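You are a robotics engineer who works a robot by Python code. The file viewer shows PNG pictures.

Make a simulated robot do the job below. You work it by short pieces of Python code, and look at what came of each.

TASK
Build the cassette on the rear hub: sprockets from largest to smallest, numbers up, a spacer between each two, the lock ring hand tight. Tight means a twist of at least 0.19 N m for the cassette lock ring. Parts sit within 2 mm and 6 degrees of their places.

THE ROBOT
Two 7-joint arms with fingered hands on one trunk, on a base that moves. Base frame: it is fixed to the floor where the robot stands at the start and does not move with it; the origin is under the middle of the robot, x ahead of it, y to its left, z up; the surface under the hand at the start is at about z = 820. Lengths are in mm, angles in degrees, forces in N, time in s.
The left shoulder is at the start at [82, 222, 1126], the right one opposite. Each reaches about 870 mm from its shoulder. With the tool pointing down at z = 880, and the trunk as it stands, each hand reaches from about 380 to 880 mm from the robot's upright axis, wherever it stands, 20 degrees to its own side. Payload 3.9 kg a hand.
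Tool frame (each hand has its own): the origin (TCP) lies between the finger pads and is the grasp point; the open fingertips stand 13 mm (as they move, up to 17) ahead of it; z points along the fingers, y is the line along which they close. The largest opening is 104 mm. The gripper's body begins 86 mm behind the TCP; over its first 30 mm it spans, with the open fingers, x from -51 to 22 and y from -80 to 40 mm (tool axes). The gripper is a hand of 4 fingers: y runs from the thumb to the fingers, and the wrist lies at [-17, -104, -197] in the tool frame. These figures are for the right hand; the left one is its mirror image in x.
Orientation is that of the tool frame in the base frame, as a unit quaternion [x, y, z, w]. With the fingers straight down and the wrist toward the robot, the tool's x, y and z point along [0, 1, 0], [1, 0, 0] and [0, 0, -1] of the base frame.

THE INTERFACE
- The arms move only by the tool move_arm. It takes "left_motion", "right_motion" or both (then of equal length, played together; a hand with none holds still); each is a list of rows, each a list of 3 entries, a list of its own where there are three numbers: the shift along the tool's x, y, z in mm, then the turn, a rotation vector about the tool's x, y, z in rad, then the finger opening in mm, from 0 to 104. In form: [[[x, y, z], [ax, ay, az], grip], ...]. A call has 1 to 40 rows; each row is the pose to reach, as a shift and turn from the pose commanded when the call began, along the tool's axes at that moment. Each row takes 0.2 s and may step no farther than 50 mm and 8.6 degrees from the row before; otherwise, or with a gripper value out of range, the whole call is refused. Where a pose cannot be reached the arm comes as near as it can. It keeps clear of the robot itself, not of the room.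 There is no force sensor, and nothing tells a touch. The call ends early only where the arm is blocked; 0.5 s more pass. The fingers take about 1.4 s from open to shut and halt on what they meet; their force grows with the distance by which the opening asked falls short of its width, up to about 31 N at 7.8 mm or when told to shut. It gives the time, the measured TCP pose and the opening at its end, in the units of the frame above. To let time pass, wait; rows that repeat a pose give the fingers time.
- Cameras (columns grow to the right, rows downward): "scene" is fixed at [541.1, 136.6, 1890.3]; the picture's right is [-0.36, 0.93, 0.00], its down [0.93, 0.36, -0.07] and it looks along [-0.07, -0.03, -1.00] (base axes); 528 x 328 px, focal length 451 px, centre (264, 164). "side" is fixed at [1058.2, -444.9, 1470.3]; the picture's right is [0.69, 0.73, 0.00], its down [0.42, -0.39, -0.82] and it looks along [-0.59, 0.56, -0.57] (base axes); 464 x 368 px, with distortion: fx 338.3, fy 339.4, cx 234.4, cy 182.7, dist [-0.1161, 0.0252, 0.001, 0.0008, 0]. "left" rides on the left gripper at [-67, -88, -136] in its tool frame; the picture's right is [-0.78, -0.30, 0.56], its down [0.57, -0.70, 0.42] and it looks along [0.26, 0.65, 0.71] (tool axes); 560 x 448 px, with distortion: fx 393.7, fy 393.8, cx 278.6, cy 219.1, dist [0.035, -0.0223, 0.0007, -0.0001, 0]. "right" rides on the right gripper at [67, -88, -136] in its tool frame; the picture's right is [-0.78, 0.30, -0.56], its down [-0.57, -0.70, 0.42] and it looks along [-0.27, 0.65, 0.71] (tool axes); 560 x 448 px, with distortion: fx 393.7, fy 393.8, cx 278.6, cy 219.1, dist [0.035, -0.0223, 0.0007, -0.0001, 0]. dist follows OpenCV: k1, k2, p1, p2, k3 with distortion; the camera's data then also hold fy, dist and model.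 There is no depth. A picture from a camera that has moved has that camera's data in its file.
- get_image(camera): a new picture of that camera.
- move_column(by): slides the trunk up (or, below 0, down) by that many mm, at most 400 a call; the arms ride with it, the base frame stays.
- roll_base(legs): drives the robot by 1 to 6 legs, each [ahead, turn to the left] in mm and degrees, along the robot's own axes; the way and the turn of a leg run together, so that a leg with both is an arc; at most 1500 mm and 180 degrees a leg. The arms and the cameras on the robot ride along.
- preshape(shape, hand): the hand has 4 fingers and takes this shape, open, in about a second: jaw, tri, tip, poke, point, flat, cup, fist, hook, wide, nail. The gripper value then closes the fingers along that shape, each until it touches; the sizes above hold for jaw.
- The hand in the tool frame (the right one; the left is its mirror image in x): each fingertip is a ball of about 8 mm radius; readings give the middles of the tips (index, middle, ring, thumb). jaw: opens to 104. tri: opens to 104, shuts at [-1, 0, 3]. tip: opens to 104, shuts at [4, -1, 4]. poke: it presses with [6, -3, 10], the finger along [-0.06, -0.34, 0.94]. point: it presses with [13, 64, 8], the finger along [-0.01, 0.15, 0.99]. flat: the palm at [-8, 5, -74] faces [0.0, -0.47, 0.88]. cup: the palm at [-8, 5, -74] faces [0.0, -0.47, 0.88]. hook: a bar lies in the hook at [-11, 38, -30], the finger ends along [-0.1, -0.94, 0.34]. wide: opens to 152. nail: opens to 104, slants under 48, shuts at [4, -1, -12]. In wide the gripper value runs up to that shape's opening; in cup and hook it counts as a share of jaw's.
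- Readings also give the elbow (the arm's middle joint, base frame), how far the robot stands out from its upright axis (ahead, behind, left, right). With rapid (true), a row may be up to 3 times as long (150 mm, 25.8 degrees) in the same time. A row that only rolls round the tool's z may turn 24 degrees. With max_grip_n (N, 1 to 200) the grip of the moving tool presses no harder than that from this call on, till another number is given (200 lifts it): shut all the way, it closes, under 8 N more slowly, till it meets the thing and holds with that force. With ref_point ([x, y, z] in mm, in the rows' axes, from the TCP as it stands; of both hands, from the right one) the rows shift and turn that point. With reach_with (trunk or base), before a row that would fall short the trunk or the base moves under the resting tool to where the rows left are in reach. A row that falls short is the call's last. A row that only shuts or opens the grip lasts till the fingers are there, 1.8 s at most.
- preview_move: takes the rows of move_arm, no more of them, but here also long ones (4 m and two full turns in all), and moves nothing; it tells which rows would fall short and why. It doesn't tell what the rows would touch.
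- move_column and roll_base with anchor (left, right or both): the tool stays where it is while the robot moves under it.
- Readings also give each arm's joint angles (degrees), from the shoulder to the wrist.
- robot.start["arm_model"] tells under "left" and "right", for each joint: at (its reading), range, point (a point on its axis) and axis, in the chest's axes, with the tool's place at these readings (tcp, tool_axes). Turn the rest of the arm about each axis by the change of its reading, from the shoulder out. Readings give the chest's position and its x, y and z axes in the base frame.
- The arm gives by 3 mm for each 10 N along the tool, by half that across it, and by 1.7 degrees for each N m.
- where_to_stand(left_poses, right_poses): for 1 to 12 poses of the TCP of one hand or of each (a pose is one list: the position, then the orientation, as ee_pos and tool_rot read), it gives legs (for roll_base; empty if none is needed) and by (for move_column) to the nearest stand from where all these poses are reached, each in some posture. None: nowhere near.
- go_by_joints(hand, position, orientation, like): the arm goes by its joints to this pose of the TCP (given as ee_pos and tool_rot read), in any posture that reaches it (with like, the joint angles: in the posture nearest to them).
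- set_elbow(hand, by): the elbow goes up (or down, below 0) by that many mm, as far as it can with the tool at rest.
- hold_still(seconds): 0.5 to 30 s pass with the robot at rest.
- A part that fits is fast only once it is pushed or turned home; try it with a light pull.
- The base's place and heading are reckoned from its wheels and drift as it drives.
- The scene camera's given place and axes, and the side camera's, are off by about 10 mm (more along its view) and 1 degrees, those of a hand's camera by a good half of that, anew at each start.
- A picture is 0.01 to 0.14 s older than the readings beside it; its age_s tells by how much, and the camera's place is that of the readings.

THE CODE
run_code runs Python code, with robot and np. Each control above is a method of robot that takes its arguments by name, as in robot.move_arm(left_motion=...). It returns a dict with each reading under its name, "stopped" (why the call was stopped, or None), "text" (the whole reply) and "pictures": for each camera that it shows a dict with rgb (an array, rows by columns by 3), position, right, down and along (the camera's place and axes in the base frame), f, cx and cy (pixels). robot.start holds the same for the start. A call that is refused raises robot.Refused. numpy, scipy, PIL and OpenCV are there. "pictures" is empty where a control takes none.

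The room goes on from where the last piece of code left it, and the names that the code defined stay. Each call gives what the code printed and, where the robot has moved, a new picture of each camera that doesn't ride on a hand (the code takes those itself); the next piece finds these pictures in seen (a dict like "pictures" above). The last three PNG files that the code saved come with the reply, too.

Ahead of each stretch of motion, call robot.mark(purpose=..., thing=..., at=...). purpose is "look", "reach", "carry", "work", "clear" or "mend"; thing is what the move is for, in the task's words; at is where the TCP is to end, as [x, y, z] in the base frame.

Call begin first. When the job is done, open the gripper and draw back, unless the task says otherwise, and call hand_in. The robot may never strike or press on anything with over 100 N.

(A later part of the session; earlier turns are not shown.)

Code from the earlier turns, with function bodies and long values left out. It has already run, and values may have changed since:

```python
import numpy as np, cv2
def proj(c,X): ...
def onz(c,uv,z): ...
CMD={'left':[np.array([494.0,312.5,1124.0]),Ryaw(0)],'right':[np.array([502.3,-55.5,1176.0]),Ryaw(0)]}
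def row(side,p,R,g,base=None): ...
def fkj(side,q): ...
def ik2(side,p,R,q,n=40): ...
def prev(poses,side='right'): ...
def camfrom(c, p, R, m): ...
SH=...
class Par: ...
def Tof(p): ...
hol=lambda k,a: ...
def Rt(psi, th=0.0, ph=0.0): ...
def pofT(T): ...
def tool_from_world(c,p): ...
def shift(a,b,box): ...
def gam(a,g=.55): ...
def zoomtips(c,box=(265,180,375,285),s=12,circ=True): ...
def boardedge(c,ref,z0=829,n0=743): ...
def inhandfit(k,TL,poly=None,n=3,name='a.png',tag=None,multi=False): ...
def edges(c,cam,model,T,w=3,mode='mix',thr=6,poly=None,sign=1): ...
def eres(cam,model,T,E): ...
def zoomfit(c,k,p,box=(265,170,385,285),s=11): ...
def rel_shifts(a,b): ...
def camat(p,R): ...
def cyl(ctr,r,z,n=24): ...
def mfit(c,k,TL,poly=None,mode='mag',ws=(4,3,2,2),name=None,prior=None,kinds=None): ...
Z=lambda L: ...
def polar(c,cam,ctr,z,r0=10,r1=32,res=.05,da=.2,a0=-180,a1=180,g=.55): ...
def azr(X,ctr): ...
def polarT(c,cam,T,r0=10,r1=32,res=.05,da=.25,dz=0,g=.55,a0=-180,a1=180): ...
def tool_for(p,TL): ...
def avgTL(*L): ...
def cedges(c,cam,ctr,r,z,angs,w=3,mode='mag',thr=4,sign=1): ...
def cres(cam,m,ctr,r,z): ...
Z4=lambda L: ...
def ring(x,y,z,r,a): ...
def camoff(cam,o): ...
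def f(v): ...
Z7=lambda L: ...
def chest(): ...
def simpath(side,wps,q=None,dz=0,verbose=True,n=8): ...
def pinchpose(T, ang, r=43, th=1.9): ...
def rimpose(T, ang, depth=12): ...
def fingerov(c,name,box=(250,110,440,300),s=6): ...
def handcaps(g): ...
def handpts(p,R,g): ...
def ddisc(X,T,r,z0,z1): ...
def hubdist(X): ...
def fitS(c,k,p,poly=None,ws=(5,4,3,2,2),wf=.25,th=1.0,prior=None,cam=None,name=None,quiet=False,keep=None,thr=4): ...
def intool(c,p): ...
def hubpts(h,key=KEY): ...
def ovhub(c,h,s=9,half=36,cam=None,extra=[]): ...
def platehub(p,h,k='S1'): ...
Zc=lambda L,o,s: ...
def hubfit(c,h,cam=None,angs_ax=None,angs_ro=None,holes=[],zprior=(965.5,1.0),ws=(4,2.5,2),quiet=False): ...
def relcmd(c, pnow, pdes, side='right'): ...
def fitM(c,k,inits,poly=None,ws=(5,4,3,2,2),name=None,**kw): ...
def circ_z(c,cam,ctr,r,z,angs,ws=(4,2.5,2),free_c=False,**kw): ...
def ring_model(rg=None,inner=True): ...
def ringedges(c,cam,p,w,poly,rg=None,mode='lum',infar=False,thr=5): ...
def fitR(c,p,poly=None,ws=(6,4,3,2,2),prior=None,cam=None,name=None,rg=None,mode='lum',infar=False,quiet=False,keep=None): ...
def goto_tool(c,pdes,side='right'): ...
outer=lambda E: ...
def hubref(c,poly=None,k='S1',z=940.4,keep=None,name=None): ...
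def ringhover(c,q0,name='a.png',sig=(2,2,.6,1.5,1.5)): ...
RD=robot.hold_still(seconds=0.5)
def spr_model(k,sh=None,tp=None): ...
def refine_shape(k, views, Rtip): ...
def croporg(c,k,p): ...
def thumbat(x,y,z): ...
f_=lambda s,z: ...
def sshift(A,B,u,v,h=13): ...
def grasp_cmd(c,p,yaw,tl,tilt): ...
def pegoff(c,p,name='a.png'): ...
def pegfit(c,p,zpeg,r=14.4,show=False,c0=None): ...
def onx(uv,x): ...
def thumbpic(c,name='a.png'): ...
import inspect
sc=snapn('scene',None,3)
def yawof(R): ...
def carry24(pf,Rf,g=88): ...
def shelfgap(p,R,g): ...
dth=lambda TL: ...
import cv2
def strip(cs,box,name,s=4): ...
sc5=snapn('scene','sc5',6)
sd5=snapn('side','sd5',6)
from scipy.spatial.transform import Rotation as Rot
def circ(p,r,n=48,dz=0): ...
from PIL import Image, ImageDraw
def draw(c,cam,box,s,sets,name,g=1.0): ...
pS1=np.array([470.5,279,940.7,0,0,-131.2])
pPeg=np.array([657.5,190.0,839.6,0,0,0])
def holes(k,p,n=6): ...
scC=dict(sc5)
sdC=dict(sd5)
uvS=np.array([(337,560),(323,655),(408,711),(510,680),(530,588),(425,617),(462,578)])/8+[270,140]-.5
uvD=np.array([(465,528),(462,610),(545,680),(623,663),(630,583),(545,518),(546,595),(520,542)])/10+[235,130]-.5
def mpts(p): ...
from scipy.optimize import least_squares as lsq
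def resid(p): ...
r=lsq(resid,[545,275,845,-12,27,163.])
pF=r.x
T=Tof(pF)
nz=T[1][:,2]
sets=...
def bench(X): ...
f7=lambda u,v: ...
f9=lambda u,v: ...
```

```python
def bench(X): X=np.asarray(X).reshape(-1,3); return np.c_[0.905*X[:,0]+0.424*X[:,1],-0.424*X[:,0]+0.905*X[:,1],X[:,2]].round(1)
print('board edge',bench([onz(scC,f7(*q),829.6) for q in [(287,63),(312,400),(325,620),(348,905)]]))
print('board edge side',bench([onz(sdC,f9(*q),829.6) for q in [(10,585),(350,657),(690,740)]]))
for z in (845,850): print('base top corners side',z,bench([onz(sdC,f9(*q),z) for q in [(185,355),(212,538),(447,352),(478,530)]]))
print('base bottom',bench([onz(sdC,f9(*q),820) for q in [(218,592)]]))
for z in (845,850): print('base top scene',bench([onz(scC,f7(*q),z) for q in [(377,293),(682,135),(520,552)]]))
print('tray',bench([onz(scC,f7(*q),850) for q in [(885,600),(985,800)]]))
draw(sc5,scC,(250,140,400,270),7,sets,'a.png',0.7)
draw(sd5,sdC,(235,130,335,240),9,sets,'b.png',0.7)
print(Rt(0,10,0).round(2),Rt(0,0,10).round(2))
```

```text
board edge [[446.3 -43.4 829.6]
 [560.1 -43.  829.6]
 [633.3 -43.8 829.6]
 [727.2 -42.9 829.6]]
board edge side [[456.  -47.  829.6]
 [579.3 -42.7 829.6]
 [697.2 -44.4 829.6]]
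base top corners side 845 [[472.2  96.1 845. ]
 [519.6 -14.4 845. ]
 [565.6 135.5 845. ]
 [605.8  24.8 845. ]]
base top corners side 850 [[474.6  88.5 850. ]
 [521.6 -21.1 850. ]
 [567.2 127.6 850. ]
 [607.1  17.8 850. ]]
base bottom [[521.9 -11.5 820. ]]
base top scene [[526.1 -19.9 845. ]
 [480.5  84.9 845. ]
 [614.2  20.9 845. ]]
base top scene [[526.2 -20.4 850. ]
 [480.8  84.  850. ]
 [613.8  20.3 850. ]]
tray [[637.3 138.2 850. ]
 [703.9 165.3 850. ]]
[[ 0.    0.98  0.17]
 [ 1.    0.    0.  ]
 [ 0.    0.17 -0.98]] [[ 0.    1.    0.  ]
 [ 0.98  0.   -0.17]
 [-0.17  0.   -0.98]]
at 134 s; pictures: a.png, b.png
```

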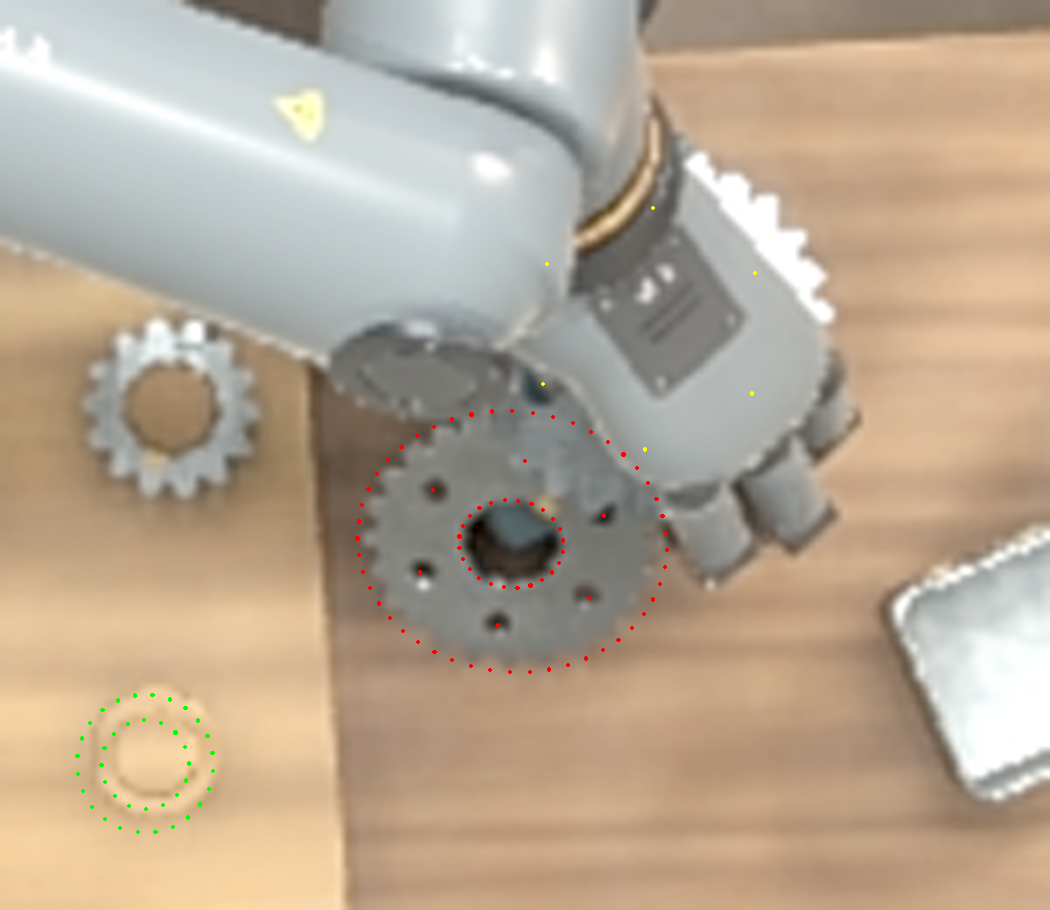

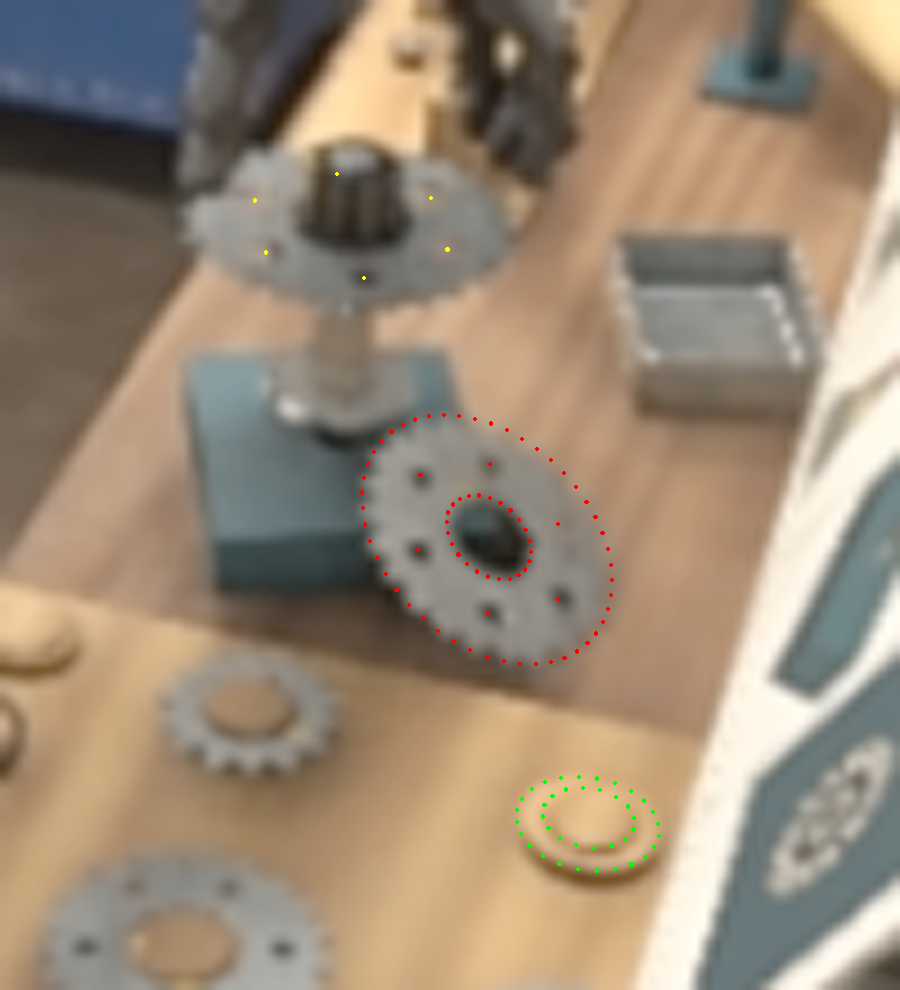

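```python
def Rlean(psi,theta,beta,az=5.3):
    ax=np.array([-np.sin(np.radians(az)),np.cos(np.radians(az)),0])
    return Rot.from_rotvec(ax*np.radians(theta)).as_matrix()@Rt(psi,beta)
print(Rlean(95,30.7,0).round(2))
def pv(side,poses):
    rows=[row(side,p,R,g) if False else None for p,R,g in poses]
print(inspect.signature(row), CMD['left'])
for psi,theta in [(95,30),(95,24),(88,24),(80,20),(-85,15),(-70,15)]:
    R=Rlean(psi,theta,4); p=pF[:3]+R[:,2]*6
    if psi>0: P=[(np.array([560,250,990.]),Rt(63),110),(p-R[:,2]*60,R,110),(p,R,110)]
    else: P=[(np.array([560,250,990.]),Rt(0),110),(p-R[:,2]*60,R,110),(p,R,110)]
    print(psi,theta,prev(P)[:420].replace('\n',' | ')); print()
```

```text
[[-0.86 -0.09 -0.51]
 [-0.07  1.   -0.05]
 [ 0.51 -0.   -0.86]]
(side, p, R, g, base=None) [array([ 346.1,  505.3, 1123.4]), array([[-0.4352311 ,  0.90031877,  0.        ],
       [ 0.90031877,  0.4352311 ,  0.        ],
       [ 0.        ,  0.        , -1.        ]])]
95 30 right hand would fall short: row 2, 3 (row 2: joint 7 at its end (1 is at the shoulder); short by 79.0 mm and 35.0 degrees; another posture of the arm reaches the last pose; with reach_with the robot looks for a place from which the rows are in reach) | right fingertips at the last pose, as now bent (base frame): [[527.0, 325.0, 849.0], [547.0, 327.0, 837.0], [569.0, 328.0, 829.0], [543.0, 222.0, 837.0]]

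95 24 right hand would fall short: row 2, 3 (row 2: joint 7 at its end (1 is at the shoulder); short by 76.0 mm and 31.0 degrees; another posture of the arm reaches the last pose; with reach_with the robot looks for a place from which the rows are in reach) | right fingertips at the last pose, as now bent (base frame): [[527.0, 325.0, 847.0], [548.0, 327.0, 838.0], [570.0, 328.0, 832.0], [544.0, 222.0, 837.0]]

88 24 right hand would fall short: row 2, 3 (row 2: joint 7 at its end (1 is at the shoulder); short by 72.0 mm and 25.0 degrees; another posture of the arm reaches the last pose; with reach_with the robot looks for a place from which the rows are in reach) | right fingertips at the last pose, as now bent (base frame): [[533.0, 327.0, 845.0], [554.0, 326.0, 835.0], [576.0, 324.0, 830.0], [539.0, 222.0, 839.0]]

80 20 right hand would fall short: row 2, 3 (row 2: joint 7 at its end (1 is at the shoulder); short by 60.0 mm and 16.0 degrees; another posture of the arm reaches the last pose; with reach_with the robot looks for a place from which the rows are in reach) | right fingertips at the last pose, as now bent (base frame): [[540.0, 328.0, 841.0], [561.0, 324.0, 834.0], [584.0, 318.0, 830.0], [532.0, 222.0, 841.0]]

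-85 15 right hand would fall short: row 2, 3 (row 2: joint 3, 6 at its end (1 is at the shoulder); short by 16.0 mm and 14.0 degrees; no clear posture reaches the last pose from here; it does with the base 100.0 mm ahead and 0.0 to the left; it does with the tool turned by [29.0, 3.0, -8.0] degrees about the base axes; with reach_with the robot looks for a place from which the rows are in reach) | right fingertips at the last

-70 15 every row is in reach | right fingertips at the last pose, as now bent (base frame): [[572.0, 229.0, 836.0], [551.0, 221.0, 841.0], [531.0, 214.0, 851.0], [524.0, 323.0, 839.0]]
at 134 s; pictures: scene, side
```

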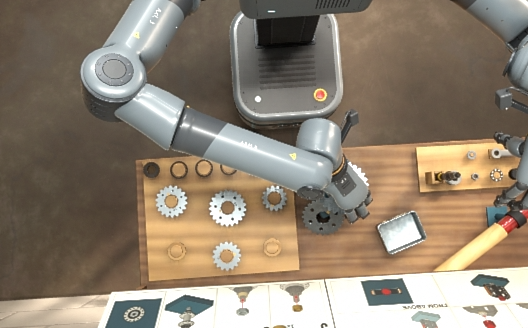

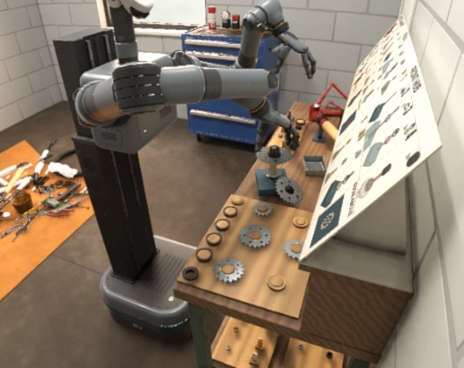

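```python
for psi,theta in [(95,30),(95,22),(85,26),(105,26)]:
    R=Rlean(psi,theta,4); p=pF[:3]+R[:,2]*6
    P=[(np.array([500,400,1050.]),Rt(80),100),(p-R[:,2]*70,R,100),(p,R,100),(p+[30,0,40],R,100),(np.array([600,290,980.]),Rt(psi+20),100),(np.array([470.5,279,975.]),Rt(psi+65,4),100),(np.array([470.5,279,945.]),Rt(psi+65,4),100)]
    print(psi,theta,prev(P,'left')[:500].replace('\n',' | ')); print()
print({k:RD[k] for k in ['left_joint angles','left_elbow','left_ee_pos','chest position','chest axes','trunk travel left (down, up)','robot x, y, heading']})
am=robot.start['arm_model']['left']
print(am)
```

```text
95 30 left hand would fall short: row 2, 3, 4, 5, 6, 7 (row 2: the arm would meet the other arm; short by 189.0 mm and 31.0 degrees; another posture of the arm reaches the last pose; with reach_with the robot looks for a place from which the rows are in reach) | left fingertips at the last pose, as now bent (base frame): [[420.0, 310.0, 947.0], [411.0, 288.0, 946.0], [403.0, 266.0, 950.0], [527.0, 258.0, 940.0]]

95 22 left hand would fall short: row 2, 3, 4, 5, 6, 7 (row 2: the arm would meet the other arm; short by 184.0 mm and 25.0 degrees; another posture of the arm reaches the last pose; with reach_with the robot looks for a place from which the rows are in reach) | left fingertips at the last pose, as now bent (base frame): [[420.0, 310.0, 947.0], [411.0, 288.0, 946.0], [403.0, 266.0, 950.0], [527.0, 258.0, 940.0]]

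85 26 left hand would fall short: row 2, 3, 4, 5, 6, 7 (row 2: the arm would meet the other arm; short by 184.0 mm and 24.0 degrees; another posture of the arm reaches the last pose; with reach_with the robot looks for a place from which the rows are in reach) | left fingertips at the last pose, as now bent (base frame): [[426.0, 318.0, 947.0], [413.0, 299.0, 946.0], [402.0, 278.0, 950.0], [523.0, 248.0, 940.0]]

105 26 left hand would fall short: row 2, 3, 4, 5, 6, 7 (row 2: the arm would meet the other arm; short by 188.0 mm and 33.0 degrees; another posture of the arm reaches the last pose; with reach_with the robot looks for a place from which the rows are in reach) | left fingertips at the last pose, as now bent (base frame): [[415.0, 300.0, 947.0], [410.0, 278.0, 946.0], [406.0, 254.0, 950.0], [530.0, 268.0, 940.0]]

{'left_joint angles': [35.1, 58.7, 9.7, 128.4, 64.3, -114.9, 38.4], 'left_elbow': [45.9, 518.1, 1032.1], 'left_ee_pos': [346.1, 505.0, 1124.6], 'chest position': [39.4, 8.9, 1122.9], 'chest axes': [[0.9001, 0.4357, -0.0002], [-0.4357, 0.9001, 0.0], [0.0001, 0.0001, 1.0]], 'trunk travel left (down, up)': [-575.0, 365.0], 'robot x, y, heading': [36.5, 10.3, 26.0]}
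{'at': [35.24, 58.7, 9.74, 128.34, 64.34, -115.02, 38.42], 'range': [[-66.0, 170.0], [-23.0, 147.0], [-147.0, 147.0], [2.0, 144.0], [-164.0, 164.0], [-115.0, 115.0], [-172.0, 172.0]], 'point': [[69.8, 153.5, 0.1], [81.6, 221.9, 3.7], [119.1, 292.5, -30.0], [228.6, 455.0, -88.7], [286.5, 411.3, -2.0], [389.5, 329.0, 198.4], [422.6, 329.0, 154.5]], 'axis': [[0.0001, -0.9553, -0.2956], [0.8167, -0.1705, 0.5513], [-0.4321, -0.814, 0.3883], [0.5152, -0.5762, -0.6345], [-0.3125, 0.563, -0.7651], [-0.4963, -0.7835, -0.3739], [-0.6017, 0.0, 0.7987]], 'slides': [False, False, False, False, False, False, False], 'tcp': [493.9, 312.2, 1.8], 'tool_axes': [[0.0, 1.0, -0.0001], [1.0, 0.0, -0.0001], [-0.0001, -0.0001, -1.0]]}
at 134 s; pictures: scene, side
```

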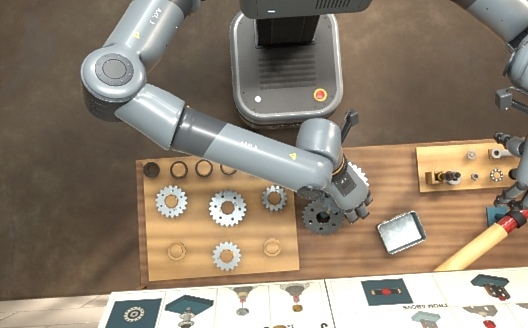

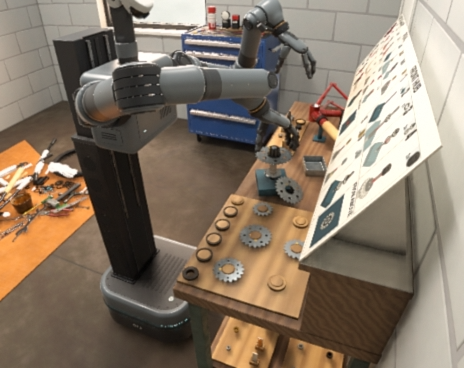

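```python
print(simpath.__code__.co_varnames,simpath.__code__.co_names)
for psi,theta in [(95,30),(85,26)]:
    R=Rlean(psi,theta,4); p=pF[:3]+R[:,2]*6
    P=[(np.array([500,400,1050.]),Rt(80)),(p-R[:,2]*70,R),(p,R),(p+[30,0,40],R),(np.array([600,290,980.]),Rt(psi+20)),(np.array([470.5,279,975.]),Rt(psi+65,4)),(np.array([470.5,279,945.]),Rt(psi+65,4))]
    print(psi,theta); o=simpath('left',P)
```

```text
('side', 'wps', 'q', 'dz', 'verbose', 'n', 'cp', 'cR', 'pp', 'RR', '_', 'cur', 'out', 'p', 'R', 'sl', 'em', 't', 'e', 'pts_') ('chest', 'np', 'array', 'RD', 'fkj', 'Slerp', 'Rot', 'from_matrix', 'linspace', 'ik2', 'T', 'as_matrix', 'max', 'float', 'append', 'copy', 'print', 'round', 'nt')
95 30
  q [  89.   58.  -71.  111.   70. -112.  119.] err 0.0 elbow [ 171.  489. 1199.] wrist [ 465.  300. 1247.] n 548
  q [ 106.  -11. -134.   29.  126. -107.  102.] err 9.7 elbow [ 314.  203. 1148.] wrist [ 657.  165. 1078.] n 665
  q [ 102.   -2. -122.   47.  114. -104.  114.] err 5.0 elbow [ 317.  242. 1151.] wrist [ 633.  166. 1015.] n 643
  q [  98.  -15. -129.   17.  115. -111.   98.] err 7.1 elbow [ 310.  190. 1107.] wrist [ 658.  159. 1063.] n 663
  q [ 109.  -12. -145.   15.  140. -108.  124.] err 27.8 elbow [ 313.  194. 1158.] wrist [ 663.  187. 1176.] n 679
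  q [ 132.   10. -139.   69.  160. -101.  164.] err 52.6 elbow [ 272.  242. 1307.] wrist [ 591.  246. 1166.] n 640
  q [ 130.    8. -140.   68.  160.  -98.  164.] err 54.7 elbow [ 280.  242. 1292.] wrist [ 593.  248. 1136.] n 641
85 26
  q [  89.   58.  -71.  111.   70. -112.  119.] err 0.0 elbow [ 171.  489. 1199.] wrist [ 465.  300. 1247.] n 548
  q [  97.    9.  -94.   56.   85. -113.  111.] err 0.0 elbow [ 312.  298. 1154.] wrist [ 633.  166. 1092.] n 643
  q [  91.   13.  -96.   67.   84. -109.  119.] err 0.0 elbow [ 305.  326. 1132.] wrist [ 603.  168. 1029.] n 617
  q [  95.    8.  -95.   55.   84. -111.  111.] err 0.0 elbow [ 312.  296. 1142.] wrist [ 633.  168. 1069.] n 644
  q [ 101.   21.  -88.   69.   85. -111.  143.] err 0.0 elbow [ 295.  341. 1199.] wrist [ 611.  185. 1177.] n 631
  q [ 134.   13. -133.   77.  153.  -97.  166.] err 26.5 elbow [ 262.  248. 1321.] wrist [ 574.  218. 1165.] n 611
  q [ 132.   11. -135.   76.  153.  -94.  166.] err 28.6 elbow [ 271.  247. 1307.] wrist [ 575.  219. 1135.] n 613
at 134 s; pictures: none, as the robot has not moved
```

```python
amR=robot.start['arm_model']['right']; print(amR['at'],amR['range'])
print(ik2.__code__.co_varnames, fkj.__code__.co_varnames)
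cp,cR=chest(); print(cp,cR)
q0=np.array(RD['right_joint angles']); o=fkj('right',q0); print([np.shape(a) for a in o])
rng_=np.array(amR['range'])
def armfk(side,q,dz=0):
    am=robot.start['arm_model'][side]
    P=np.array(am['point'],float); A=np.array(am['axis'],float); A/=np.linalg.norm(A,axis=1)[:,None]
    Rm=np.eye(3); t=np.zeros(3); pts=[]; axs=[]
    for i in range(7):
        pts.append(Rm@P[i]+t); axs.append(Rm@A[i])
        Ri=Rot.from_rotvec(A[i]*np.radians(q[i]-am['at'][i])).as_matrix()
        t=t+Rm@(P[i]-Ri@P[i]); Rm=Rm@Ri
    tcp=Rm@np.array(am['tcp'])+t; Rt_=Rm@np.array(am['tool_axes']).T
    C=np.array(RD['chest axes']).T; c0=np.array(RD['chest position'])+[0,0,dz]
    return C@tcp+c0, C@Rt_, np.array(pts)@C.T+c0, np.array(axs)@C.T
a=armfk('right',q0); print(a[0],RD['right_ee_pos'],yawof(a[1]),a[2].round(0))
def solve(side,p,R,qi,dz=0,fix=None,marg=2):
    rg=np.array(robot.start['arm_model'][side]['range'],float)
    def f(q):
        t,Rm,_,_=armfk(side,q,dz)
        e=np.r_[t-p,np.degrees(Rot.from_matrix(Rm@R.T).as_rotvec())*4]
        return np.r_[e,(q-qi)*0.003] if fix is None else np.r_[e,fix(q)]
    r=lsq(f,np.clip(qi,rg[:,0]+marg+.1,rg[:,1]-marg-.1),bounds=(rg[:,0]+marg,rg[:,1]-marg),max_nfev=60)
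    return r.x,np.linalg.norm(r.fun[:6])
for dz in (-200,-100,0,100):
  for theta in (12,20,28):
    out=[]
    for psi in (65,75,85,95):
        R=Rlean(psi,theta,4); p=pF[:3]+R[:,2]*6
        q,e=solve('right',p,R,q0,dz)
        out.append('%d:%s e%.0f'%(psi,q[[2,5,6]].round(0),e))
    print(dz,theta,' | '.join(out))
```

```text
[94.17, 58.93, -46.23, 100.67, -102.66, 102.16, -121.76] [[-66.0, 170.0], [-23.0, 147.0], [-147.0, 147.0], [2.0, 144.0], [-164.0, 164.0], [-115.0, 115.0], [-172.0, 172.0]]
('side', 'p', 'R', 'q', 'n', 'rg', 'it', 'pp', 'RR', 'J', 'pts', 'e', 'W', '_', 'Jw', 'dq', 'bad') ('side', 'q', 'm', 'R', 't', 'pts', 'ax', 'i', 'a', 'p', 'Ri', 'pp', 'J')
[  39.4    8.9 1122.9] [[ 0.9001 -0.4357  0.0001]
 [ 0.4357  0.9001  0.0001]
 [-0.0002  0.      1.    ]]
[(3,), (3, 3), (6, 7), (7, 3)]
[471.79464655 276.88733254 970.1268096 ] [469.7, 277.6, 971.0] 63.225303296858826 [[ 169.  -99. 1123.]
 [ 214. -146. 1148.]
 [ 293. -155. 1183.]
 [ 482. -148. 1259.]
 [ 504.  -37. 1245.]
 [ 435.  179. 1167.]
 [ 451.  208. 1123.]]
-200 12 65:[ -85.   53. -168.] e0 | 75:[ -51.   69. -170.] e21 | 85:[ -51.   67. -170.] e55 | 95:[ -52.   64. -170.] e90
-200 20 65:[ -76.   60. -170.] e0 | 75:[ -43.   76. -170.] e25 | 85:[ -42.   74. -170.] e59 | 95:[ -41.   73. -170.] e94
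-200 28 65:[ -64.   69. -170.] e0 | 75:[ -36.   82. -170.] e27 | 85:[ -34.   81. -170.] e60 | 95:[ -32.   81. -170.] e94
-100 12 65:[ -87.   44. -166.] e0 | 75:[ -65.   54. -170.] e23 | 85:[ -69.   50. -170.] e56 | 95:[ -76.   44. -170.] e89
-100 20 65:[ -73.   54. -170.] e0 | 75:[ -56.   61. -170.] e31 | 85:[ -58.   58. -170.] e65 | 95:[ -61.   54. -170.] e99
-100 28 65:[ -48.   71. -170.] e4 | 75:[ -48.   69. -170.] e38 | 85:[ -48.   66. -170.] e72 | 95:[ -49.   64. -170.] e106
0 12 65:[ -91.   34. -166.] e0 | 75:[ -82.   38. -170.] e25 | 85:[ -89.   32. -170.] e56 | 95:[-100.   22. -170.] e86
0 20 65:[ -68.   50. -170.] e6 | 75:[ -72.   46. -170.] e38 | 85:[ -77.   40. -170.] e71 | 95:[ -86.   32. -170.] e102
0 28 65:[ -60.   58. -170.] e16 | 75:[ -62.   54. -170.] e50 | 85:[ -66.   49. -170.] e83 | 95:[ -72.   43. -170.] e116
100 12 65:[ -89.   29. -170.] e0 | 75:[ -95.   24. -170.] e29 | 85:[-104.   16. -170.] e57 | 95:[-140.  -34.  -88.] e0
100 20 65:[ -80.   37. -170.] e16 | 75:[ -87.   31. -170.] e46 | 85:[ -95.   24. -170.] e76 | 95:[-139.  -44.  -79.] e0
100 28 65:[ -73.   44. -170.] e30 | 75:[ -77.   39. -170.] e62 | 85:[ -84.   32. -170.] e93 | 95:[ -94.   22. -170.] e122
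at 134 s; pictures: none, as the robot has not moved
```

```python
def family(side,p,R,dz=0,j3s=range(-140,-20,15),seeds=None):
    out=[]
    for j3 in j3s:
        for s in seeds or ([100,40,j3,80,-150,-40,-80],[100,40,j3,80,100,-50,20],[100,40,j3,80,-100,50,-140]):
            q,e=solve(side,p,R,np.array(s,float),dz,fix=lambda q:[(q[2]-j3)*2])
            if e<1.5 and abs(q[2]-j3)<1 and not any(np.abs(q-o).max()<2 for o in out): out.append(q)
    return out
Rp=Rlean(95,26,4); pp_=pF[:3]+Rp[:,2]*6
for nme,p,R in [('pre',pp_-Rp[:,2]*60,Rp),('pick',pp_,Rp),('place',np.array([470.5,279,965.]),Rt(160,4))]:
    print(nme)
    for q in family('right',p,R):
        a=armfk('right',q); print('  ',q.round(0),'elbow',a[2][3].round(0),'wrist',a[2][5].round(0))
```

```text
pre
   [ 114.   25. -140.   59. -150.  -58.  -66.] elbow [ 456.  -19. 1248.] wrist [ 678.  166. 1059.]
   [ 93.  43. -95.  72. 153. -52. -38.] elbow [ 501. -110. 1183.] wrist [ 678.  165. 1059.]
   [ 83.  44. -80.  75. 136. -56. -29.] elbow [ 505. -129. 1144.] wrist [ 678.  165. 1059.]
   [ 73.  43. -65.  77. 121. -61. -23.] elbow [ 503. -138. 1101.] wrist [ 678.  165. 1059.]
   [ 63.  38. -50.  78. 107. -69. -18.] elbow [ 494. -135. 1054.] wrist [ 678.  165. 1059.]
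   [ 55.  29. -35.  78.  93. -79. -16.] elbow [ 475. -118. 1008.] wrist [ 678.  165. 1059.]
pick
   [ 110.   23. -140.   63. -148.  -52.  -71.] elbow [ 459.  -11. 1228.] wrist [ 651.  167. 1005.]
   [ 88.  42. -95.  76. 149. -46. -38.] elbow [ 503. -112. 1157.] wrist [ 651.  167. 1005.]
   [ 77.  43. -80.  79. 131. -50. -28.] elbow [ 505. -133. 1115.] wrist [ 651.  167. 1005.]
   [ 66.  41. -65.  81. 116. -57. -22.] elbow [ 498. -144. 1068.] wrist [ 651.  167. 1005.]
   [ 56.  36. -50.  81. 101. -66. -18.] elbow [ 481. -142. 1019.] wrist [ 651.  167. 1005.]
   [ 48.  26. -35.  81.  87. -76. -17.] elbow [ 454. -123.  971.] wrist [ 651.  167. 1005.]
place
   [ 131.   16. -140.   66. -153.  -78. -115.] elbow [ 385.   24. 1313.] wrist [ 587.  254. 1154.]
   [107.  36. -95.  77. 156. -73. -87.] elbow [ 476.  -65. 1244.] wrist [ 587.  254. 1154.]
   [ 96.  38. -80.  80. 142. -77. -78.] elbow [ 492.  -80. 1200.] wrist [ 587.  254. 1154.]
   [ 85.  36. -65.  82. 129. -84. -71.] elbow [ 499.  -86. 1149.] wrist [ 587.  254. 1154.]
   [ 74.  31. -50.  83. 115. -92. -66.] elbow [ 495.  -80. 1094.] wrist [ 587.  254. 1154.]
   [  65.   21.  -35.   83.  101. -104.  -62.] elbow [ 474.  -60. 1039.] wrist [ 587.  254. 1154.]
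at 134 s; pictures: none, as the robot has not moved
```

```python
def boxd(Xl,lo,hi):
    d=np.maximum(np.maximum(lo-Xl,Xl-hi),0); return np.linalg.norm(d,axis=1)
def segd(X,a,b):
    a=np.array(a,float); b=np.array(b,float); u=np.clip((X-a)@(b-a)/((b-a)@(b-a)),0,1); return np.linalg.norm(X-a-u[:,None]*(b-a),axis=1)
aa=np.radians(np.arange(0,360,4))
HUBP=np.vstack([np.c_[470.5+r*np.cos(aa),279+r*np.sin(aa),np.full(len(aa),z)] for r,z in [(58.5,940),(48,940),(38,940),(28,940),(17,950),(17,965),(30,925),(15,900),(30,865)]])
def hubgap(p,R,g):
    L=(HUBP-p)@R
    X,rr=handpts(p,R,g)
    d1=(np.linalg.norm(HUBP[:,None]-X[None],axis=2)-rr).min()
    d2=boxd(L,np.array([-51,-80,-116]),np.array([25,40,-86])).min()
    d3=(segd(L,[-17,-45,-118],[-17,-104,-197])-42).min()
    d4=(segd(L,[67,-88,-136],[-17,-85,-170])-18).min()
    return np.round([d1,d2,d3,d4],0)
def tipsat(g_f,g_t):
    zt=np.interp(g_t,[37,50,54.6,56.5,62.9,69.8,77.6],[2.9,3.9,3.2,2.4,0,-3.4,-11]); zf=np.interp(g_f,[40,56,61,64,68,77],[4,3.9,3.0,2.2,-.6,-8.5])
    return np.array([[12,g_f,zf-.3],[-11,g_f,zf],[-34.5,g_f-3,zf-3.6],[0,-g_t,zt]])
def gripeval(pD,p,R,gf=56,gt=60):
    T=Tof(pD); W=p+tipsat(gf,gt)@R.T; L=(W-T[0])@T[1]
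    return W,np.hypot(L[:,0],L[:,1]),L[:,2]
def Rdiag(psi,th,ph): return Rt(psi,th,ph)
def bestgrip(pD,psi,ph,hth=-18,zmin=829.0):
    # unknown: p(3), pitch
    def f(x):
        R=Rt(psi,x[3],ph); W,r,h=gripeval(pD,x[:3],R,58,58)
        T=Tof(pD); Cl=(T[0]-x[:3])@R
        return [Cl[0]-0.3,(r[0]+r[1])/2-r[3]+4.0,h[3]-hth,W[:3,2].min()-zmin]
    x=lsq(f,np.r_[pD[:3],-5]).x; R=Rt(psi,x[3],ph)
    return x,R
for psi in (58,62,66,70):
  for ph in (0,5,10,15):
    x,R=bestgrip(pF,psi,-ph); W,r,h=gripeval(pF,x[:3],R,58,58)
    q,e=solve('right',x[:3],R,q0,0,fix=lambda q:[(q[2]+90)*0.1])
    nl=Tof(pF)[1][:,2]@R
    print(psi,ph,x.round(1),'h',h.round(1),'r',r.round(1),'z',W[:,2].round(0),'axis in tool',np.degrees(nl[:2]).round(0),'hub',hubgap(x[:3],R,108),'j',q[[2,5,6]].round(0),'e%.0f'%e)
```

```text
58 0 [543.9 271.1 842.   -9.4] h [ -5.    4.1  16.4 -18. ] r [56.  56.  59.9 60. ] z [829. 829. 833. 850.] axis in tool [-23.   9.] hub [-3.  0. -6. 12.] j [ -90.   49. -149.] e0
58 5 [543.5 271.5 842.6  -9.1] h [ -3.5   3.8  14.3 -18. ] r [55.9 55.9 60.4 59.9] z [831. 829. 831. 850.] axis in tool [-19.  10.] hub [-0.  0.  0. 17.] j [ -90.   46. -152.] e0
58 10 [543.2 271.8 843.2  -8.7] h [ -1.8   3.5  12.2 -18. ] r [55.9 55.8 60.8 59.8] z [833. 829. 829. 850.] axis in tool [-14.  10.] hub [ 4.  0.  7. 24.] j [ -90.   43. -156.] e0
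58 15 [543.3 272.2 844.7  -7.2] h [  1.9   5.3  12.  -18. ] r [55.7 55.5 60.7 59.6] z [837. 831. 829. 850.] axis in tool [-9. 11.] hub [ 9.  5. 15. 33.] j [ -90.   39. -159.] e0
62 0 [544.2 270.9 840.9  -8.4] h [ -6.6   2.9  15.7 -18. ] r [56.  56.3 60.2 60.1] z [829. 829. 833. 848.] axis in tool [-24.   9.] hub [-1.  0. -5. 15.] j [ -90.   47. -154.] e0
62 5 [543.7 271.3 841.6  -8.1] h [ -5.2   2.5  13.5 -18. ] r [56.  56.1 60.6 60. ] z [831. 829. 831. 848.] axis in tool [-20.   9.] hub [ 1.  0.  1. 20.] j [ -90.   44. -158.] e0
62 10 [543.3 271.7 842.2  -7.7] h [ -3.6   2.2  11.4 -18. ] r [55.9 56.  61.  60. ] z [833. 829. 829. 848.] axis in tool [-15.   9.] hub [ 6.  0.  9. 27.] j [ -90.   42. -162.] e0
62 15 [543.3 272.  843.8  -6.2] h [  0.    3.9  11.2 -18. ] r [55.8 55.7 60.9 59.7] z [837. 831. 829. 848.] axis in tool [-11.  11.] hub [11.  8. 17. 36.] j [ -90.   38. -167.] e0
66 0 [544.5 270.8 839.8  -7.2] h [ -8.4   1.6  14.8 -18. ] r [56.  56.6 60.6 60.3] z [829. 829. 833. 845.] axis in tool [-26.   8.] hub [ 1.  0. -5. 19.] j [ -90.   45. -160.] e0
66 5 [543.9 271.2 840.5  -7. ] h [ -7.    1.1  12.6 -18. ] r [56.  56.4 61.  60.2] z [831. 829. 831. 846.] axis in tool [-21.   8.] hub [ 3.  0.  3. 24.] j [ -90.   42. -164.] e0
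66 10 [543.4 271.5 841.2  -6.6] h [ -5.4   0.9  10.5 -18. ] r [56.  56.2 61.3 60.1] z [833. 829. 829. 846.] axis in tool [-16.   9.] hub [ 8.  3. 10. 31.] j [ -90.   40. -169.] e0
66 15 [543.3 271.9 842.8  -5.2] h [ -1.9   2.5  10.2 -18. ] r [55.9 55.9 61.1 59.9] z [838. 831. 829. 846.] axis in tool [-12.  10.] hub [13. 10. 19. 41.] j [ -73.   47. -170.] e4
70 0 [544.9 270.8 838.7  -6.1] h [-10.2   0.2  13.8 -18. ] r [56.  56.9 61.  60.4] z [829. 829. 833. 843.] axis in tool [-26.   7.] hub [ 3.  0. -3. 25.] j [ -90.   43. -166.] e0
70 5 [544.2 271.2 839.4  -5.9] h [ -8.9  -0.3  11.6 -18. ] r [56.  56.7 61.4 60.3] z [831. 829. 831. 844.] axis in tool [-22.   7.] hub [ 6.  0.  4. 29.] j [ -85.   43. -170.] e2
70 10 [543.6 271.5 840.2  -5.5] h [ -7.3  -0.6   9.5 -18. ] r [56.  56.4 61.6 60.2] z [834. 829. 829. 844.] axis in tool [-17.   8.] hub [10.  5. 12. 36.] j [ -79.   45. -170.] e9
70 15 [543.4 271.8 841.8  -4.1] h [ -3.8   1.    9.1 -18. ] r [56.  56.1 61.4 60. ] z [838. 831. 829. 844.] axis in tool [-13.   9.] hub [16. 12. 21. 40.] j [ -74.   46. -170.] e17
at 134 s; pictures: none, as the robot has not moved
```

```python
def wristgap(p,R):
    w=p+R@[-17,-104,-197]; n=0.905*w[0]+0.424*w[1]
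    return round(n),round(w[2])
def bestgrip2(pD,psi,ph,hth=-14,hf=-7):
    def f(x):
        R=Rt(psi,x[3],ph); W,r,h=gripeval(pD,x[:3],R,58,58)
        T=Tof(pD); Cl=(T[0]-x[:3])@R
        return [Cl[0]-0.3,(r[0]+r[1])/2-r[3]+3.5,h[3]-hth,(h[0]+h[1])/2-hf]
    x=lsq(f,np.r_[pD[:3],0]).x; return x,Rt(psi,x[3],ph)
for psi in (90,95,100,105,110):
  for ph in (15,20,25,30):
    x,R=bestgrip2(pF,psi,-ph); W,r,h=gripeval(pF,x[:3],R,58,58); W2=gripeval(pF,x[:3],R,63,63)[0]
    nl=Tof(pF)[1][:,2]@R
    print(psi,ph,x.round(1),'h',h.round(1),'z',W[:,2].round(0),'thumb t',bench(W[3])[0,1],bench(W2[3])[0,1:],'ax',np.degrees(nl[:2]).round(0),'hub',hubgap(x[:3],R,110),'wrist',wristgap(x[:3],R))
```

```text
90 15 [544.5 272.7 840.1   1.8] h [-10.   -4.    5.5 -14. ] z [842. 836. 833. 837.] thumb t -36.2 [-41.  838.2] ax [-15.   4.] hub [22. 16. 33. 50.] wrist (623, 1023)
90 20 [543.9 272.7 840.5   1.8] h [ -9.   -5.    2.6 -14. ] z [843. 835. 831. 837.] thumb t -36.0 [-40.8 838.6] ax [-11.   4.] hub [28. 23. 40. 56.] wrist (637, 1016)
90 25 [543.3 272.7 840.9   1.8] h [ -8.   -6.   -0.3 -14. ] z [845. 835. 828. 837.] thumb t -35.7 [-40.6 839. ] ax [-6.  4.] hub [35. 30. 48. 62.] wrist (650, 1009)
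90 30 [542.7 272.7 841.2   1.8] h [ -7.   -7.   -3.4 -14. ] z [846. 834. 826. 838.] thumb t -35.4 [-40.3 839.3] ax [-1.  4.] hub [41. 37. 55. 68.] wrist (663, 1000)
95 15 [544.7 273.  840.    4.8] h [-10.   -4.    5.6 -14. ] z [845. 839. 836. 833.] thumb t -37.8 [-42.8 834.8] ax [-16.   4.] hub [18. 15. 37. 56.] wrist (631, 1017)
95 20 [544.1 272.9 840.4   4.8] h [ -9.   -5.    2.7 -14. ] z [846. 838. 833. 834.] thumb t -37.6 [-42.7 835.2] ax [-11.   4.] hub [24. 22. 45. 62.] wrist (646, 1010)
95 25 [543.5 272.8 840.8   4.8] h [ -8.   -6.   -0.3 -14. ] z [848. 838. 831. 834.] thumb t -37.4 [-42.5 835.6] ax [-6.  4.] hub [31. 29. 52. 68.] wrist (660, 1003)
95 30 [543.  272.7 841.1   4.7] h [ -7.   -7.   -3.3 -14. ] z [849. 837. 829. 835.] thumb t -37.2 [-42.3 835.9] ax [-1.  4.] hub [37. 36. 59. 74.] wrist (673, 994)
100 15 [544.9 273.3 839.9   7.7] h [-10.   -4.    5.5 -14. ] z [848. 841. 839. 830.] thumb t -38.8 [-43.9 831.4] ax [-15.   4.] hub [14. 13. 42. 64.] wrist (641, 1010)
100 20 [544.3 273.1 840.3   7.7] h [ -9.   -5.    2.6 -14. ] z [849. 841. 836. 831.] thumb t -38.7 [-43.8 831.8] ax [-11.   4.] hub [21. 20. 49. 70.] wrist (656, 1004)
100 25 [543.7 273.  840.6   7.7] h [ -8.   -6.   -0.3 -14. ] z [851. 841. 834. 831.] thumb t -38.5 [-43.8 832.2] ax [-6.  4.] hub [27. 27. 56. 75.] wrist (670, 996)
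100 30 [543.2 272.8 841.    7.7] h [ -7.   -7.   -3.3 -14. ] z [852. 840. 831. 832.] thumb t -38.4 [-43.7 832.6] ax [-1.  4.] hub [34. 34. 63. 81.] wrist (684, 988)
105 15 [545.  273.6 839.8  10.7] h [ -9.9  -4.1   5.3 -14. ] z [851. 844. 841. 827.] thumb t -39.1 [-44.4 828.2] ax [-15.   4.] hub [11. 11. 47. 73.] wrist (652, 1003)
105 20 [544.4 273.3 840.2  10.6] h [ -8.9  -5.1   2.4 -14. ] z [852. 844. 839. 828.] thumb t -39.1 [-44.4 828.6] ax [-10.   4.] hub [18. 18. 54. 78.] wrist (667, 997)
105 25 [543.9 273.1 840.5  10.6] h [ -7.9  -6.1  -0.5 -14. ] z [853. 844. 836. 828.] thumb t -39.1 [-44.4 829. ] ax [-5.  4.] hub [24. 25. 60. 83.] wrist (682, 990)
105 30 [543.3 272.9 840.9  10.6] h [ -6.9  -7.1  -3.6 -14. ] z [855. 843. 834. 829.] thumb t -39.0 [-44.3 829.3] ax [-0.  4.] hub [31. 32. 67. 89.] wrist (696, 981)
110 15 [545.  273.9 839.8  13.5] h [ -9.8  -4.2   5.  -14. ] z [853. 847. 844. 825.] thumb t -38.9 [-44.2 825.1] ax [-15.   4.] hub [ 9. 10. 52. 82.] wrist (664, 996)
110 20 [544.5 273.6 840.1  13.5] h [ -8.8  -5.2   2.1 -14. ] z [855. 847. 842. 825.] thumb t -39.0 [-44.3 825.5] ax [-10.   4.] hub [16. 17. 58. 86.] wrist (679, 990)
110 25 [544.  273.3 840.5  13.5] h [ -7.8  -6.2  -0.9 -14. ] z [856. 846. 839. 825.] thumb t -39.0 [-44.3 825.9] ax [-5.  4.] hub [22. 24. 65. 91.] wrist (694, 983)
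110 30 [543.4 273.  840.8  13.4] h [ -6.8  -7.2  -4.  -14. ] z [857. 846. 837. 826.] thumb t -39.1 [-44.4 826.2] ax [0. 4.] hub [25. 31. 71. 96.] wrist (708, 974)
at 134 s; pictures: none, as the robot has not moved
```

```python
qL=np.array(RD['left_joint angles'])
def famL(p,R,dz):
    out=[]
    for j3 in range(-140,30,10):
        q,e=solve('left',p,R,np.array([90,30,j3,70,85,-100,120.]),dz,fix=lambda q:[(q[2]-j3)*2],marg=3)
        if e<1.5 and abs(q[2]-j3)<1: out.append(q)
    return out
for dz in (0,100,180):
    print('dz',dz)
    for nme,p,R in [('pick88',np.array([543.5,272.7,840.5]),Rt(88,1,-22)),('pre',np.array([585,272.7,900]),Rt(88,1,-22)),('high',np.array([570,272.7,985]),Rt(100,0,0))]+[('hub%d'%y,np.array([470.5,279,958.]),Rt(y,4,8)) for y in (100,120,135,145,153)]:
        F=famL(p,R,dz)
        print('  ',nme,len(F),(F[0].round(0),F[-1].round(0)) if F else '')
```

```text
dz 0
   pick88 5 (array([ 120.,   -5., -140.,   64.,  135.,  -81.,  115.]), array([  94.,   14., -100.,   69.,   88., -106.,  126.]))
   pre 5 (array([ 117.,   -7., -140.,   46.,  135.,  -92.,  105.]), array([ 100.,    6., -100.,   52.,   91., -109.,  115.]))
   high 6 (array([ 142.,    4., -140.,   77.,  143.,  -74.,  129.]), array([ 105.,   27.,  -90.,   83.,   89., -109.,  147.]))
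   hub100 6 (array([ 161.,    3., -140.,  111.,  143.,  -53.,  146.]), array([ 101.,   42.,  -90.,  118.,   85., -111.,  169.]))
   hub120 2 (array([ 154.,    2., -140.,   99.,  152.,  -69.,  154.]), array([ 144.,   16., -130.,  102.,  134.,  -77.,  166.]))
   hub135 1 (array([ 148.,    3., -140.,   90.,  156.,  -79.,  163.]), array([ 148.,    3., -140.,   90.,  156.,  -79.,  163.]))
   hub145 1 (array([ 144.,    3., -140.,   85.,  159.,  -86.,  169.]), array([ 144.,    3., -140.,   85.,  159.,  -86.,  169.]))
   hub153 0 
dz 100
   pick88 8 (array([ 102.,  -10., -140.,   51.,  125.,  -81.,  119.]), array([  53.,  -17.,  -30.,   35.,  -15., -112.,   95.]))
   pre 11 (array([  99.,  -13., -140.,   31.,  125.,  -91.,  107.]), array([  76.,  -19.,  -40.,   12.,   11., -105.,   96.]))
   high 6 (array([ 132.,   -0., -140.,   77.,  137.,  -68.,  138.]), array([  92.,   23.,  -90.,   82.,   78., -106.,  150.]))
   hub100 1 (array([ 147.,   -2., -140.,  110.,  130.,  -48.,  162.]), array([ 147.,   -2., -140.,  110.,  130.,  -48.,  162.]))
   hub120 1 (array([ 141.,   -3., -140.,   97.,  144.,  -62.,  165.]), array([ 141.,   -3., -140.,   97.,  144.,  -62.,  165.]))
   hub135 0 
   hub145 0 
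   hub153 0 
dz 180
   pick88 0 
   pre 0 
   high 8 (array([ 120.,   -3., -140.,   73.,  129.,  -65.,  144.]), array([  44.,  -20.,  -20.,   56.,  -33., -112.,  104.]))
   hub100 2 (array([  70.,   31.,  -90.,  106.,   53., -112.,  168.]), array([  11.,  -20.,  -30.,   86.,  -55., -107.,   99.]))
   hub120 0 
   hub135 0 
   hub145 0 
   hub153 0
at 134 s; pictures: none, as the robot has not moved
```

```python
def allpts(p,R,g=100):
    X,rr=handpts(p,R,g)
    E=np.array([[67,-88,-136],[25,-88,-155],[-17,-104,-197],[-17,-60,-130]])@R.T+p
    return np.vstack([X,E]),np.r_[rr,22,18,50,45]
def postergap(X,rr):
    n=0.905*X[:,0]+0.424*X[:,1]
    # poster: front edge n=722 at z 1005..1025, leaning back above (taken as vertical here)
    return (np.hypot(np.maximum(0,1005-X[:,2]),np.maximum(0,722-n))-rr).min()
def sweep(qa,qb,n=41):
    pa=armfk('right',qa)[0]; pb=armfk('right',qb)[0]
    o=[]
    for t in np.linspace(0,1,n):
        p,R,pts,_=armfk('right',qa+(qb-qa)*t); X,rr=allpts(p,R)
        o.append([segd(p[None],pa,pb)[0],p[2],postergap(X,rr),(X[:,2]-rr).min(),(np.linalg.norm(X-[346,505,1160],axis=1)-rr).min(),(np.linalg.norm(HUBP[:,None]-X[None],axis=2)-rr).min()])
    o=np.array(o)
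    return dict(dev=o[:,0].max().round(),sink=(min(pa[2],pb[2])-o[:,1].min()).round(),poster=o[:,2].min().round(),zmin=o[:,3].min().round(),left=o[:,4].min().round(),hub=o[:,5].min().round())
for pa,Ra in [([470,279,1015],Rt(63,0)),([480,270,1030],Rt(63,20)),([490,230,1030],Rt(63,25)),([470,200,1040],Rt(60,25))]:
    qa,e=solve('right',np.array(pa,float),Ra,q0,0,fix=lambda q:[(q[2]+95)*0.2])
    print(pa,qa.round(0),e.round(1))
    for pb,Rb in [([590,270,990],Rt(88,1,-15)),([560,230,1020],Rt(85,15,0)),([540,190,1030],Rt(80,20,0))]:
        for j3 in (-85,-60):
            qb,e=solve('right',np.array(pb,float),Rb,np.array([85,44,j3,80,120,-50,0.]),0,fix=lambda q:[(q[2]-j3)*0.5])
            print('    ',pb,qb.round(0),e.round(1),{k:float(v) for k,v in sweep(qa,qb).items()})
```

```text
[470, 279, 1015] [ 113.   55.  -95.  103.  -85.   48. -142.] 0.0
     [590, 270, 990] [ 96.  53. -85.  86. 129. -51. -15.] 0.0 {'dev': 321.0, 'sink': 0.0, 'poster': -21.0, 'zmin': 974.0, 'left': 111.0, 'hub': 56.0}
     [590, 270, 990] [ 78.  49. -60.  88. 108. -63.  -6.] 0.0 {'dev': 342.0, 'sink': 0.0, 'poster': -20.0, 'zmin': 974.0, 'left': 97.0, 'hub': 56.0}
     [560, 230, 1020] [ 94.  75. -85. 121.  96. -29.   9.] 0.0 {'dev': 246.0, 'sink': 0.0, 'poster': 17.0, 'zmin': 997.0, 'left': 127.0, 'hub': 52.0}
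     [560, 230, 1020] [ 72.  70. -60. 120.  88. -41.  10.] 0.0 {'dev': 272.0, 'sink': 0.0, 'poster': 10.0, 'zmin': 997.0, 'left': 112.0, 'hub': 55.0}
     [540, 190, 1030] [ 90.  87. -85. 134.  80. -23.  25.] 0.0 {'dev': 213.0, 'sink': 0.0, 'poster': 66.0, 'zmin': 1002.0, 'left': 152.0, 'hub': 48.0}
     [540, 190, 1030] [ 68.  83. -60. 133.  79. -32.  22.] 0.0 {'dev': 243.0, 'sink': 0.0, 'poster': 56.0, 'zmin': 1002.0, 'left': 135.0, 'hub': 51.0}
[480, 270, 1030] [ 113.   66.  -95.  119. -115.   36. -117.] 0.0
     [590, 270, 990] [ 96.  53. -85.  86. 129. -51. -15.] 0.0 {'dev': 300.0, 'sink': -0.0, 'poster': -18.0, 'zmin': 974.0, 'left': 133.0, 'hub': 54.0}
     [590, 270, 990] [ 78.  49. -60.  88. 108. -63.  -6.] 0.0 {'dev': 328.0, 'sink': 0.0, 'poster': -19.0, 'zmin': 974.0, 'left': 118.0, 'hub': 54.0}
     [560, 230, 1020] [ 94.  75. -85. 121.  96. -29.   9.] 0.0 {'dev': 221.0, 'sink': 0.0, 'poster': 30.0, 'zmin': 997.0, 'left': 151.0, 'hub': 54.0}
     [560, 230, 1020] [ 72.  70. -60. 120.  88. -41.  10.] 0.0 {'dev': 252.0, 'sink': -0.0, 'poster': 19.0, 'zmin': 997.0, 'left': 139.0, 'hub': 54.0}
     [540, 190, 1030] [ 90.  87. -85. 134.  80. -23.  25.] 0.0 {'dev': 193.0, 'sink': 0.0, 'poster': 76.0, 'zmin': 1002.0, 'left': 178.0, 'hub': 54.0}
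     [540, 190, 1030] [ 68.  83. -60. 133.  79. -32.  22.] 0.0 {'dev': 224.0, 'sink': 0.0, 'poster': 68.0, 'zmin': 1002.0, 'left': 163.0, 'hub': 54.0}
[490, 230, 1030] [ 111.   76.  -95.  127. -124.   32. -113.] 0.0
     [590, 270, 990] [ 96.  53. -85.  86. 129. -51. -15.] 0.0 {'dev': 298.0, 'sink': 0.0, 'poster': -17.0, 'zmin': 974.0, 'left': 169.0, 'hub': 67.0}
     [590, 270, 990] [ 78.  49. -60.  88. 108. -63.  -6.] 0.0 {'dev': 329.0, 'sink': 0.0, 'poster': -19.0, 'zmin': 974.0, 'left': 155.0, 'hub': 67.0}
     [560, 230, 1020] [ 94.  75. -85. 121.  96. -29.   9.] 0.0 {'dev': 222.0, 'sink': 0.0, 'poster': 31.0, 'zmin': 997.0, 'left': 177.0, 'hub': 63.0}
     [560, 230, 1020] [ 72.  70. -60. 120.  88. -41.  10.] 0.0 {'dev': 253.0, 'sink': 0.0, 'poster': 21.0, 'zmin': 997.0, 'left': 170.0, 'hub': 67.0}
     [540, 190, 1030] [ 90.  87. -85. 134.  80. -23.  25.] 0.0 {'dev': 195.0, 'sink': 1.0, 'poster': 77.0, 'zmin': 997.0, 'left': 201.0, 'hub': 58.0}
     [540, 190, 1030] [ 68.  83. -60. 133.  79. -32.  22.] 0.0 {'dev': 223.0, 'sink': 0.0, 'poster': 70.0, 'zmin': 997.0, 'left': 192.0, 'hub': 64.0}
[470, 200, 1040] [ 114.   83.  -95.  135. -123.   37. -110.] 0.0
     [590, 270, 990] [ 96.  53. -85.  86. 129. -51. -15.] 0.0 {'dev': 302.0, 'sink': 0.0, 'poster': -15.0, 'zmin': 974.0, 'left': 170.0, 'hub': 73.0}
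     [590, 270, 990] [ 78.  49. -60.  88. 108. -63.  -6.] 0.0 {'dev': 335.0, 'sink': 0.0, 'poster': -15.0, 'zmin': 974.0, 'left': 162.0, 'hub': 73.0}
     [560, 230, 1020] [ 94.  75. -85. 121.  96. -29.   9.] 0.0 {'dev': 225.0, 'sink': 0.0, 'poster': 36.0, 'zmin': 997.0, 'left': 187.0, 'hub': 70.0}
     [560, 230, 1020] [ 72.  70. -60. 120.  88. -41.  10.] 0.0 {'dev': 254.0, 'sink': 0.0, 'poster': 26.0, 'zmin': 997.0, 'left': 182.0, 'hub': 74.0}
     [540, 190, 1030] [ 90.  87. -85. 134.  80. -23.  25.] 0.0 {'dev': 195.0, 'sink': 0.0, 'poster': 80.0, 'zmin': 1002.0, 'left': 211.0, 'hub': 68.0}
     [540, 190, 1030] [ 68.  83. -60. 133.  79. -32.  22.] 0.0 {'dev': 222.0, 'sink': 0.0, 'poster': 74.0, 'zmin': 1002.0, 'left': 205.0, 'hub': 71.0}
at 134 s; pictures: none, as the robot has not moved
```

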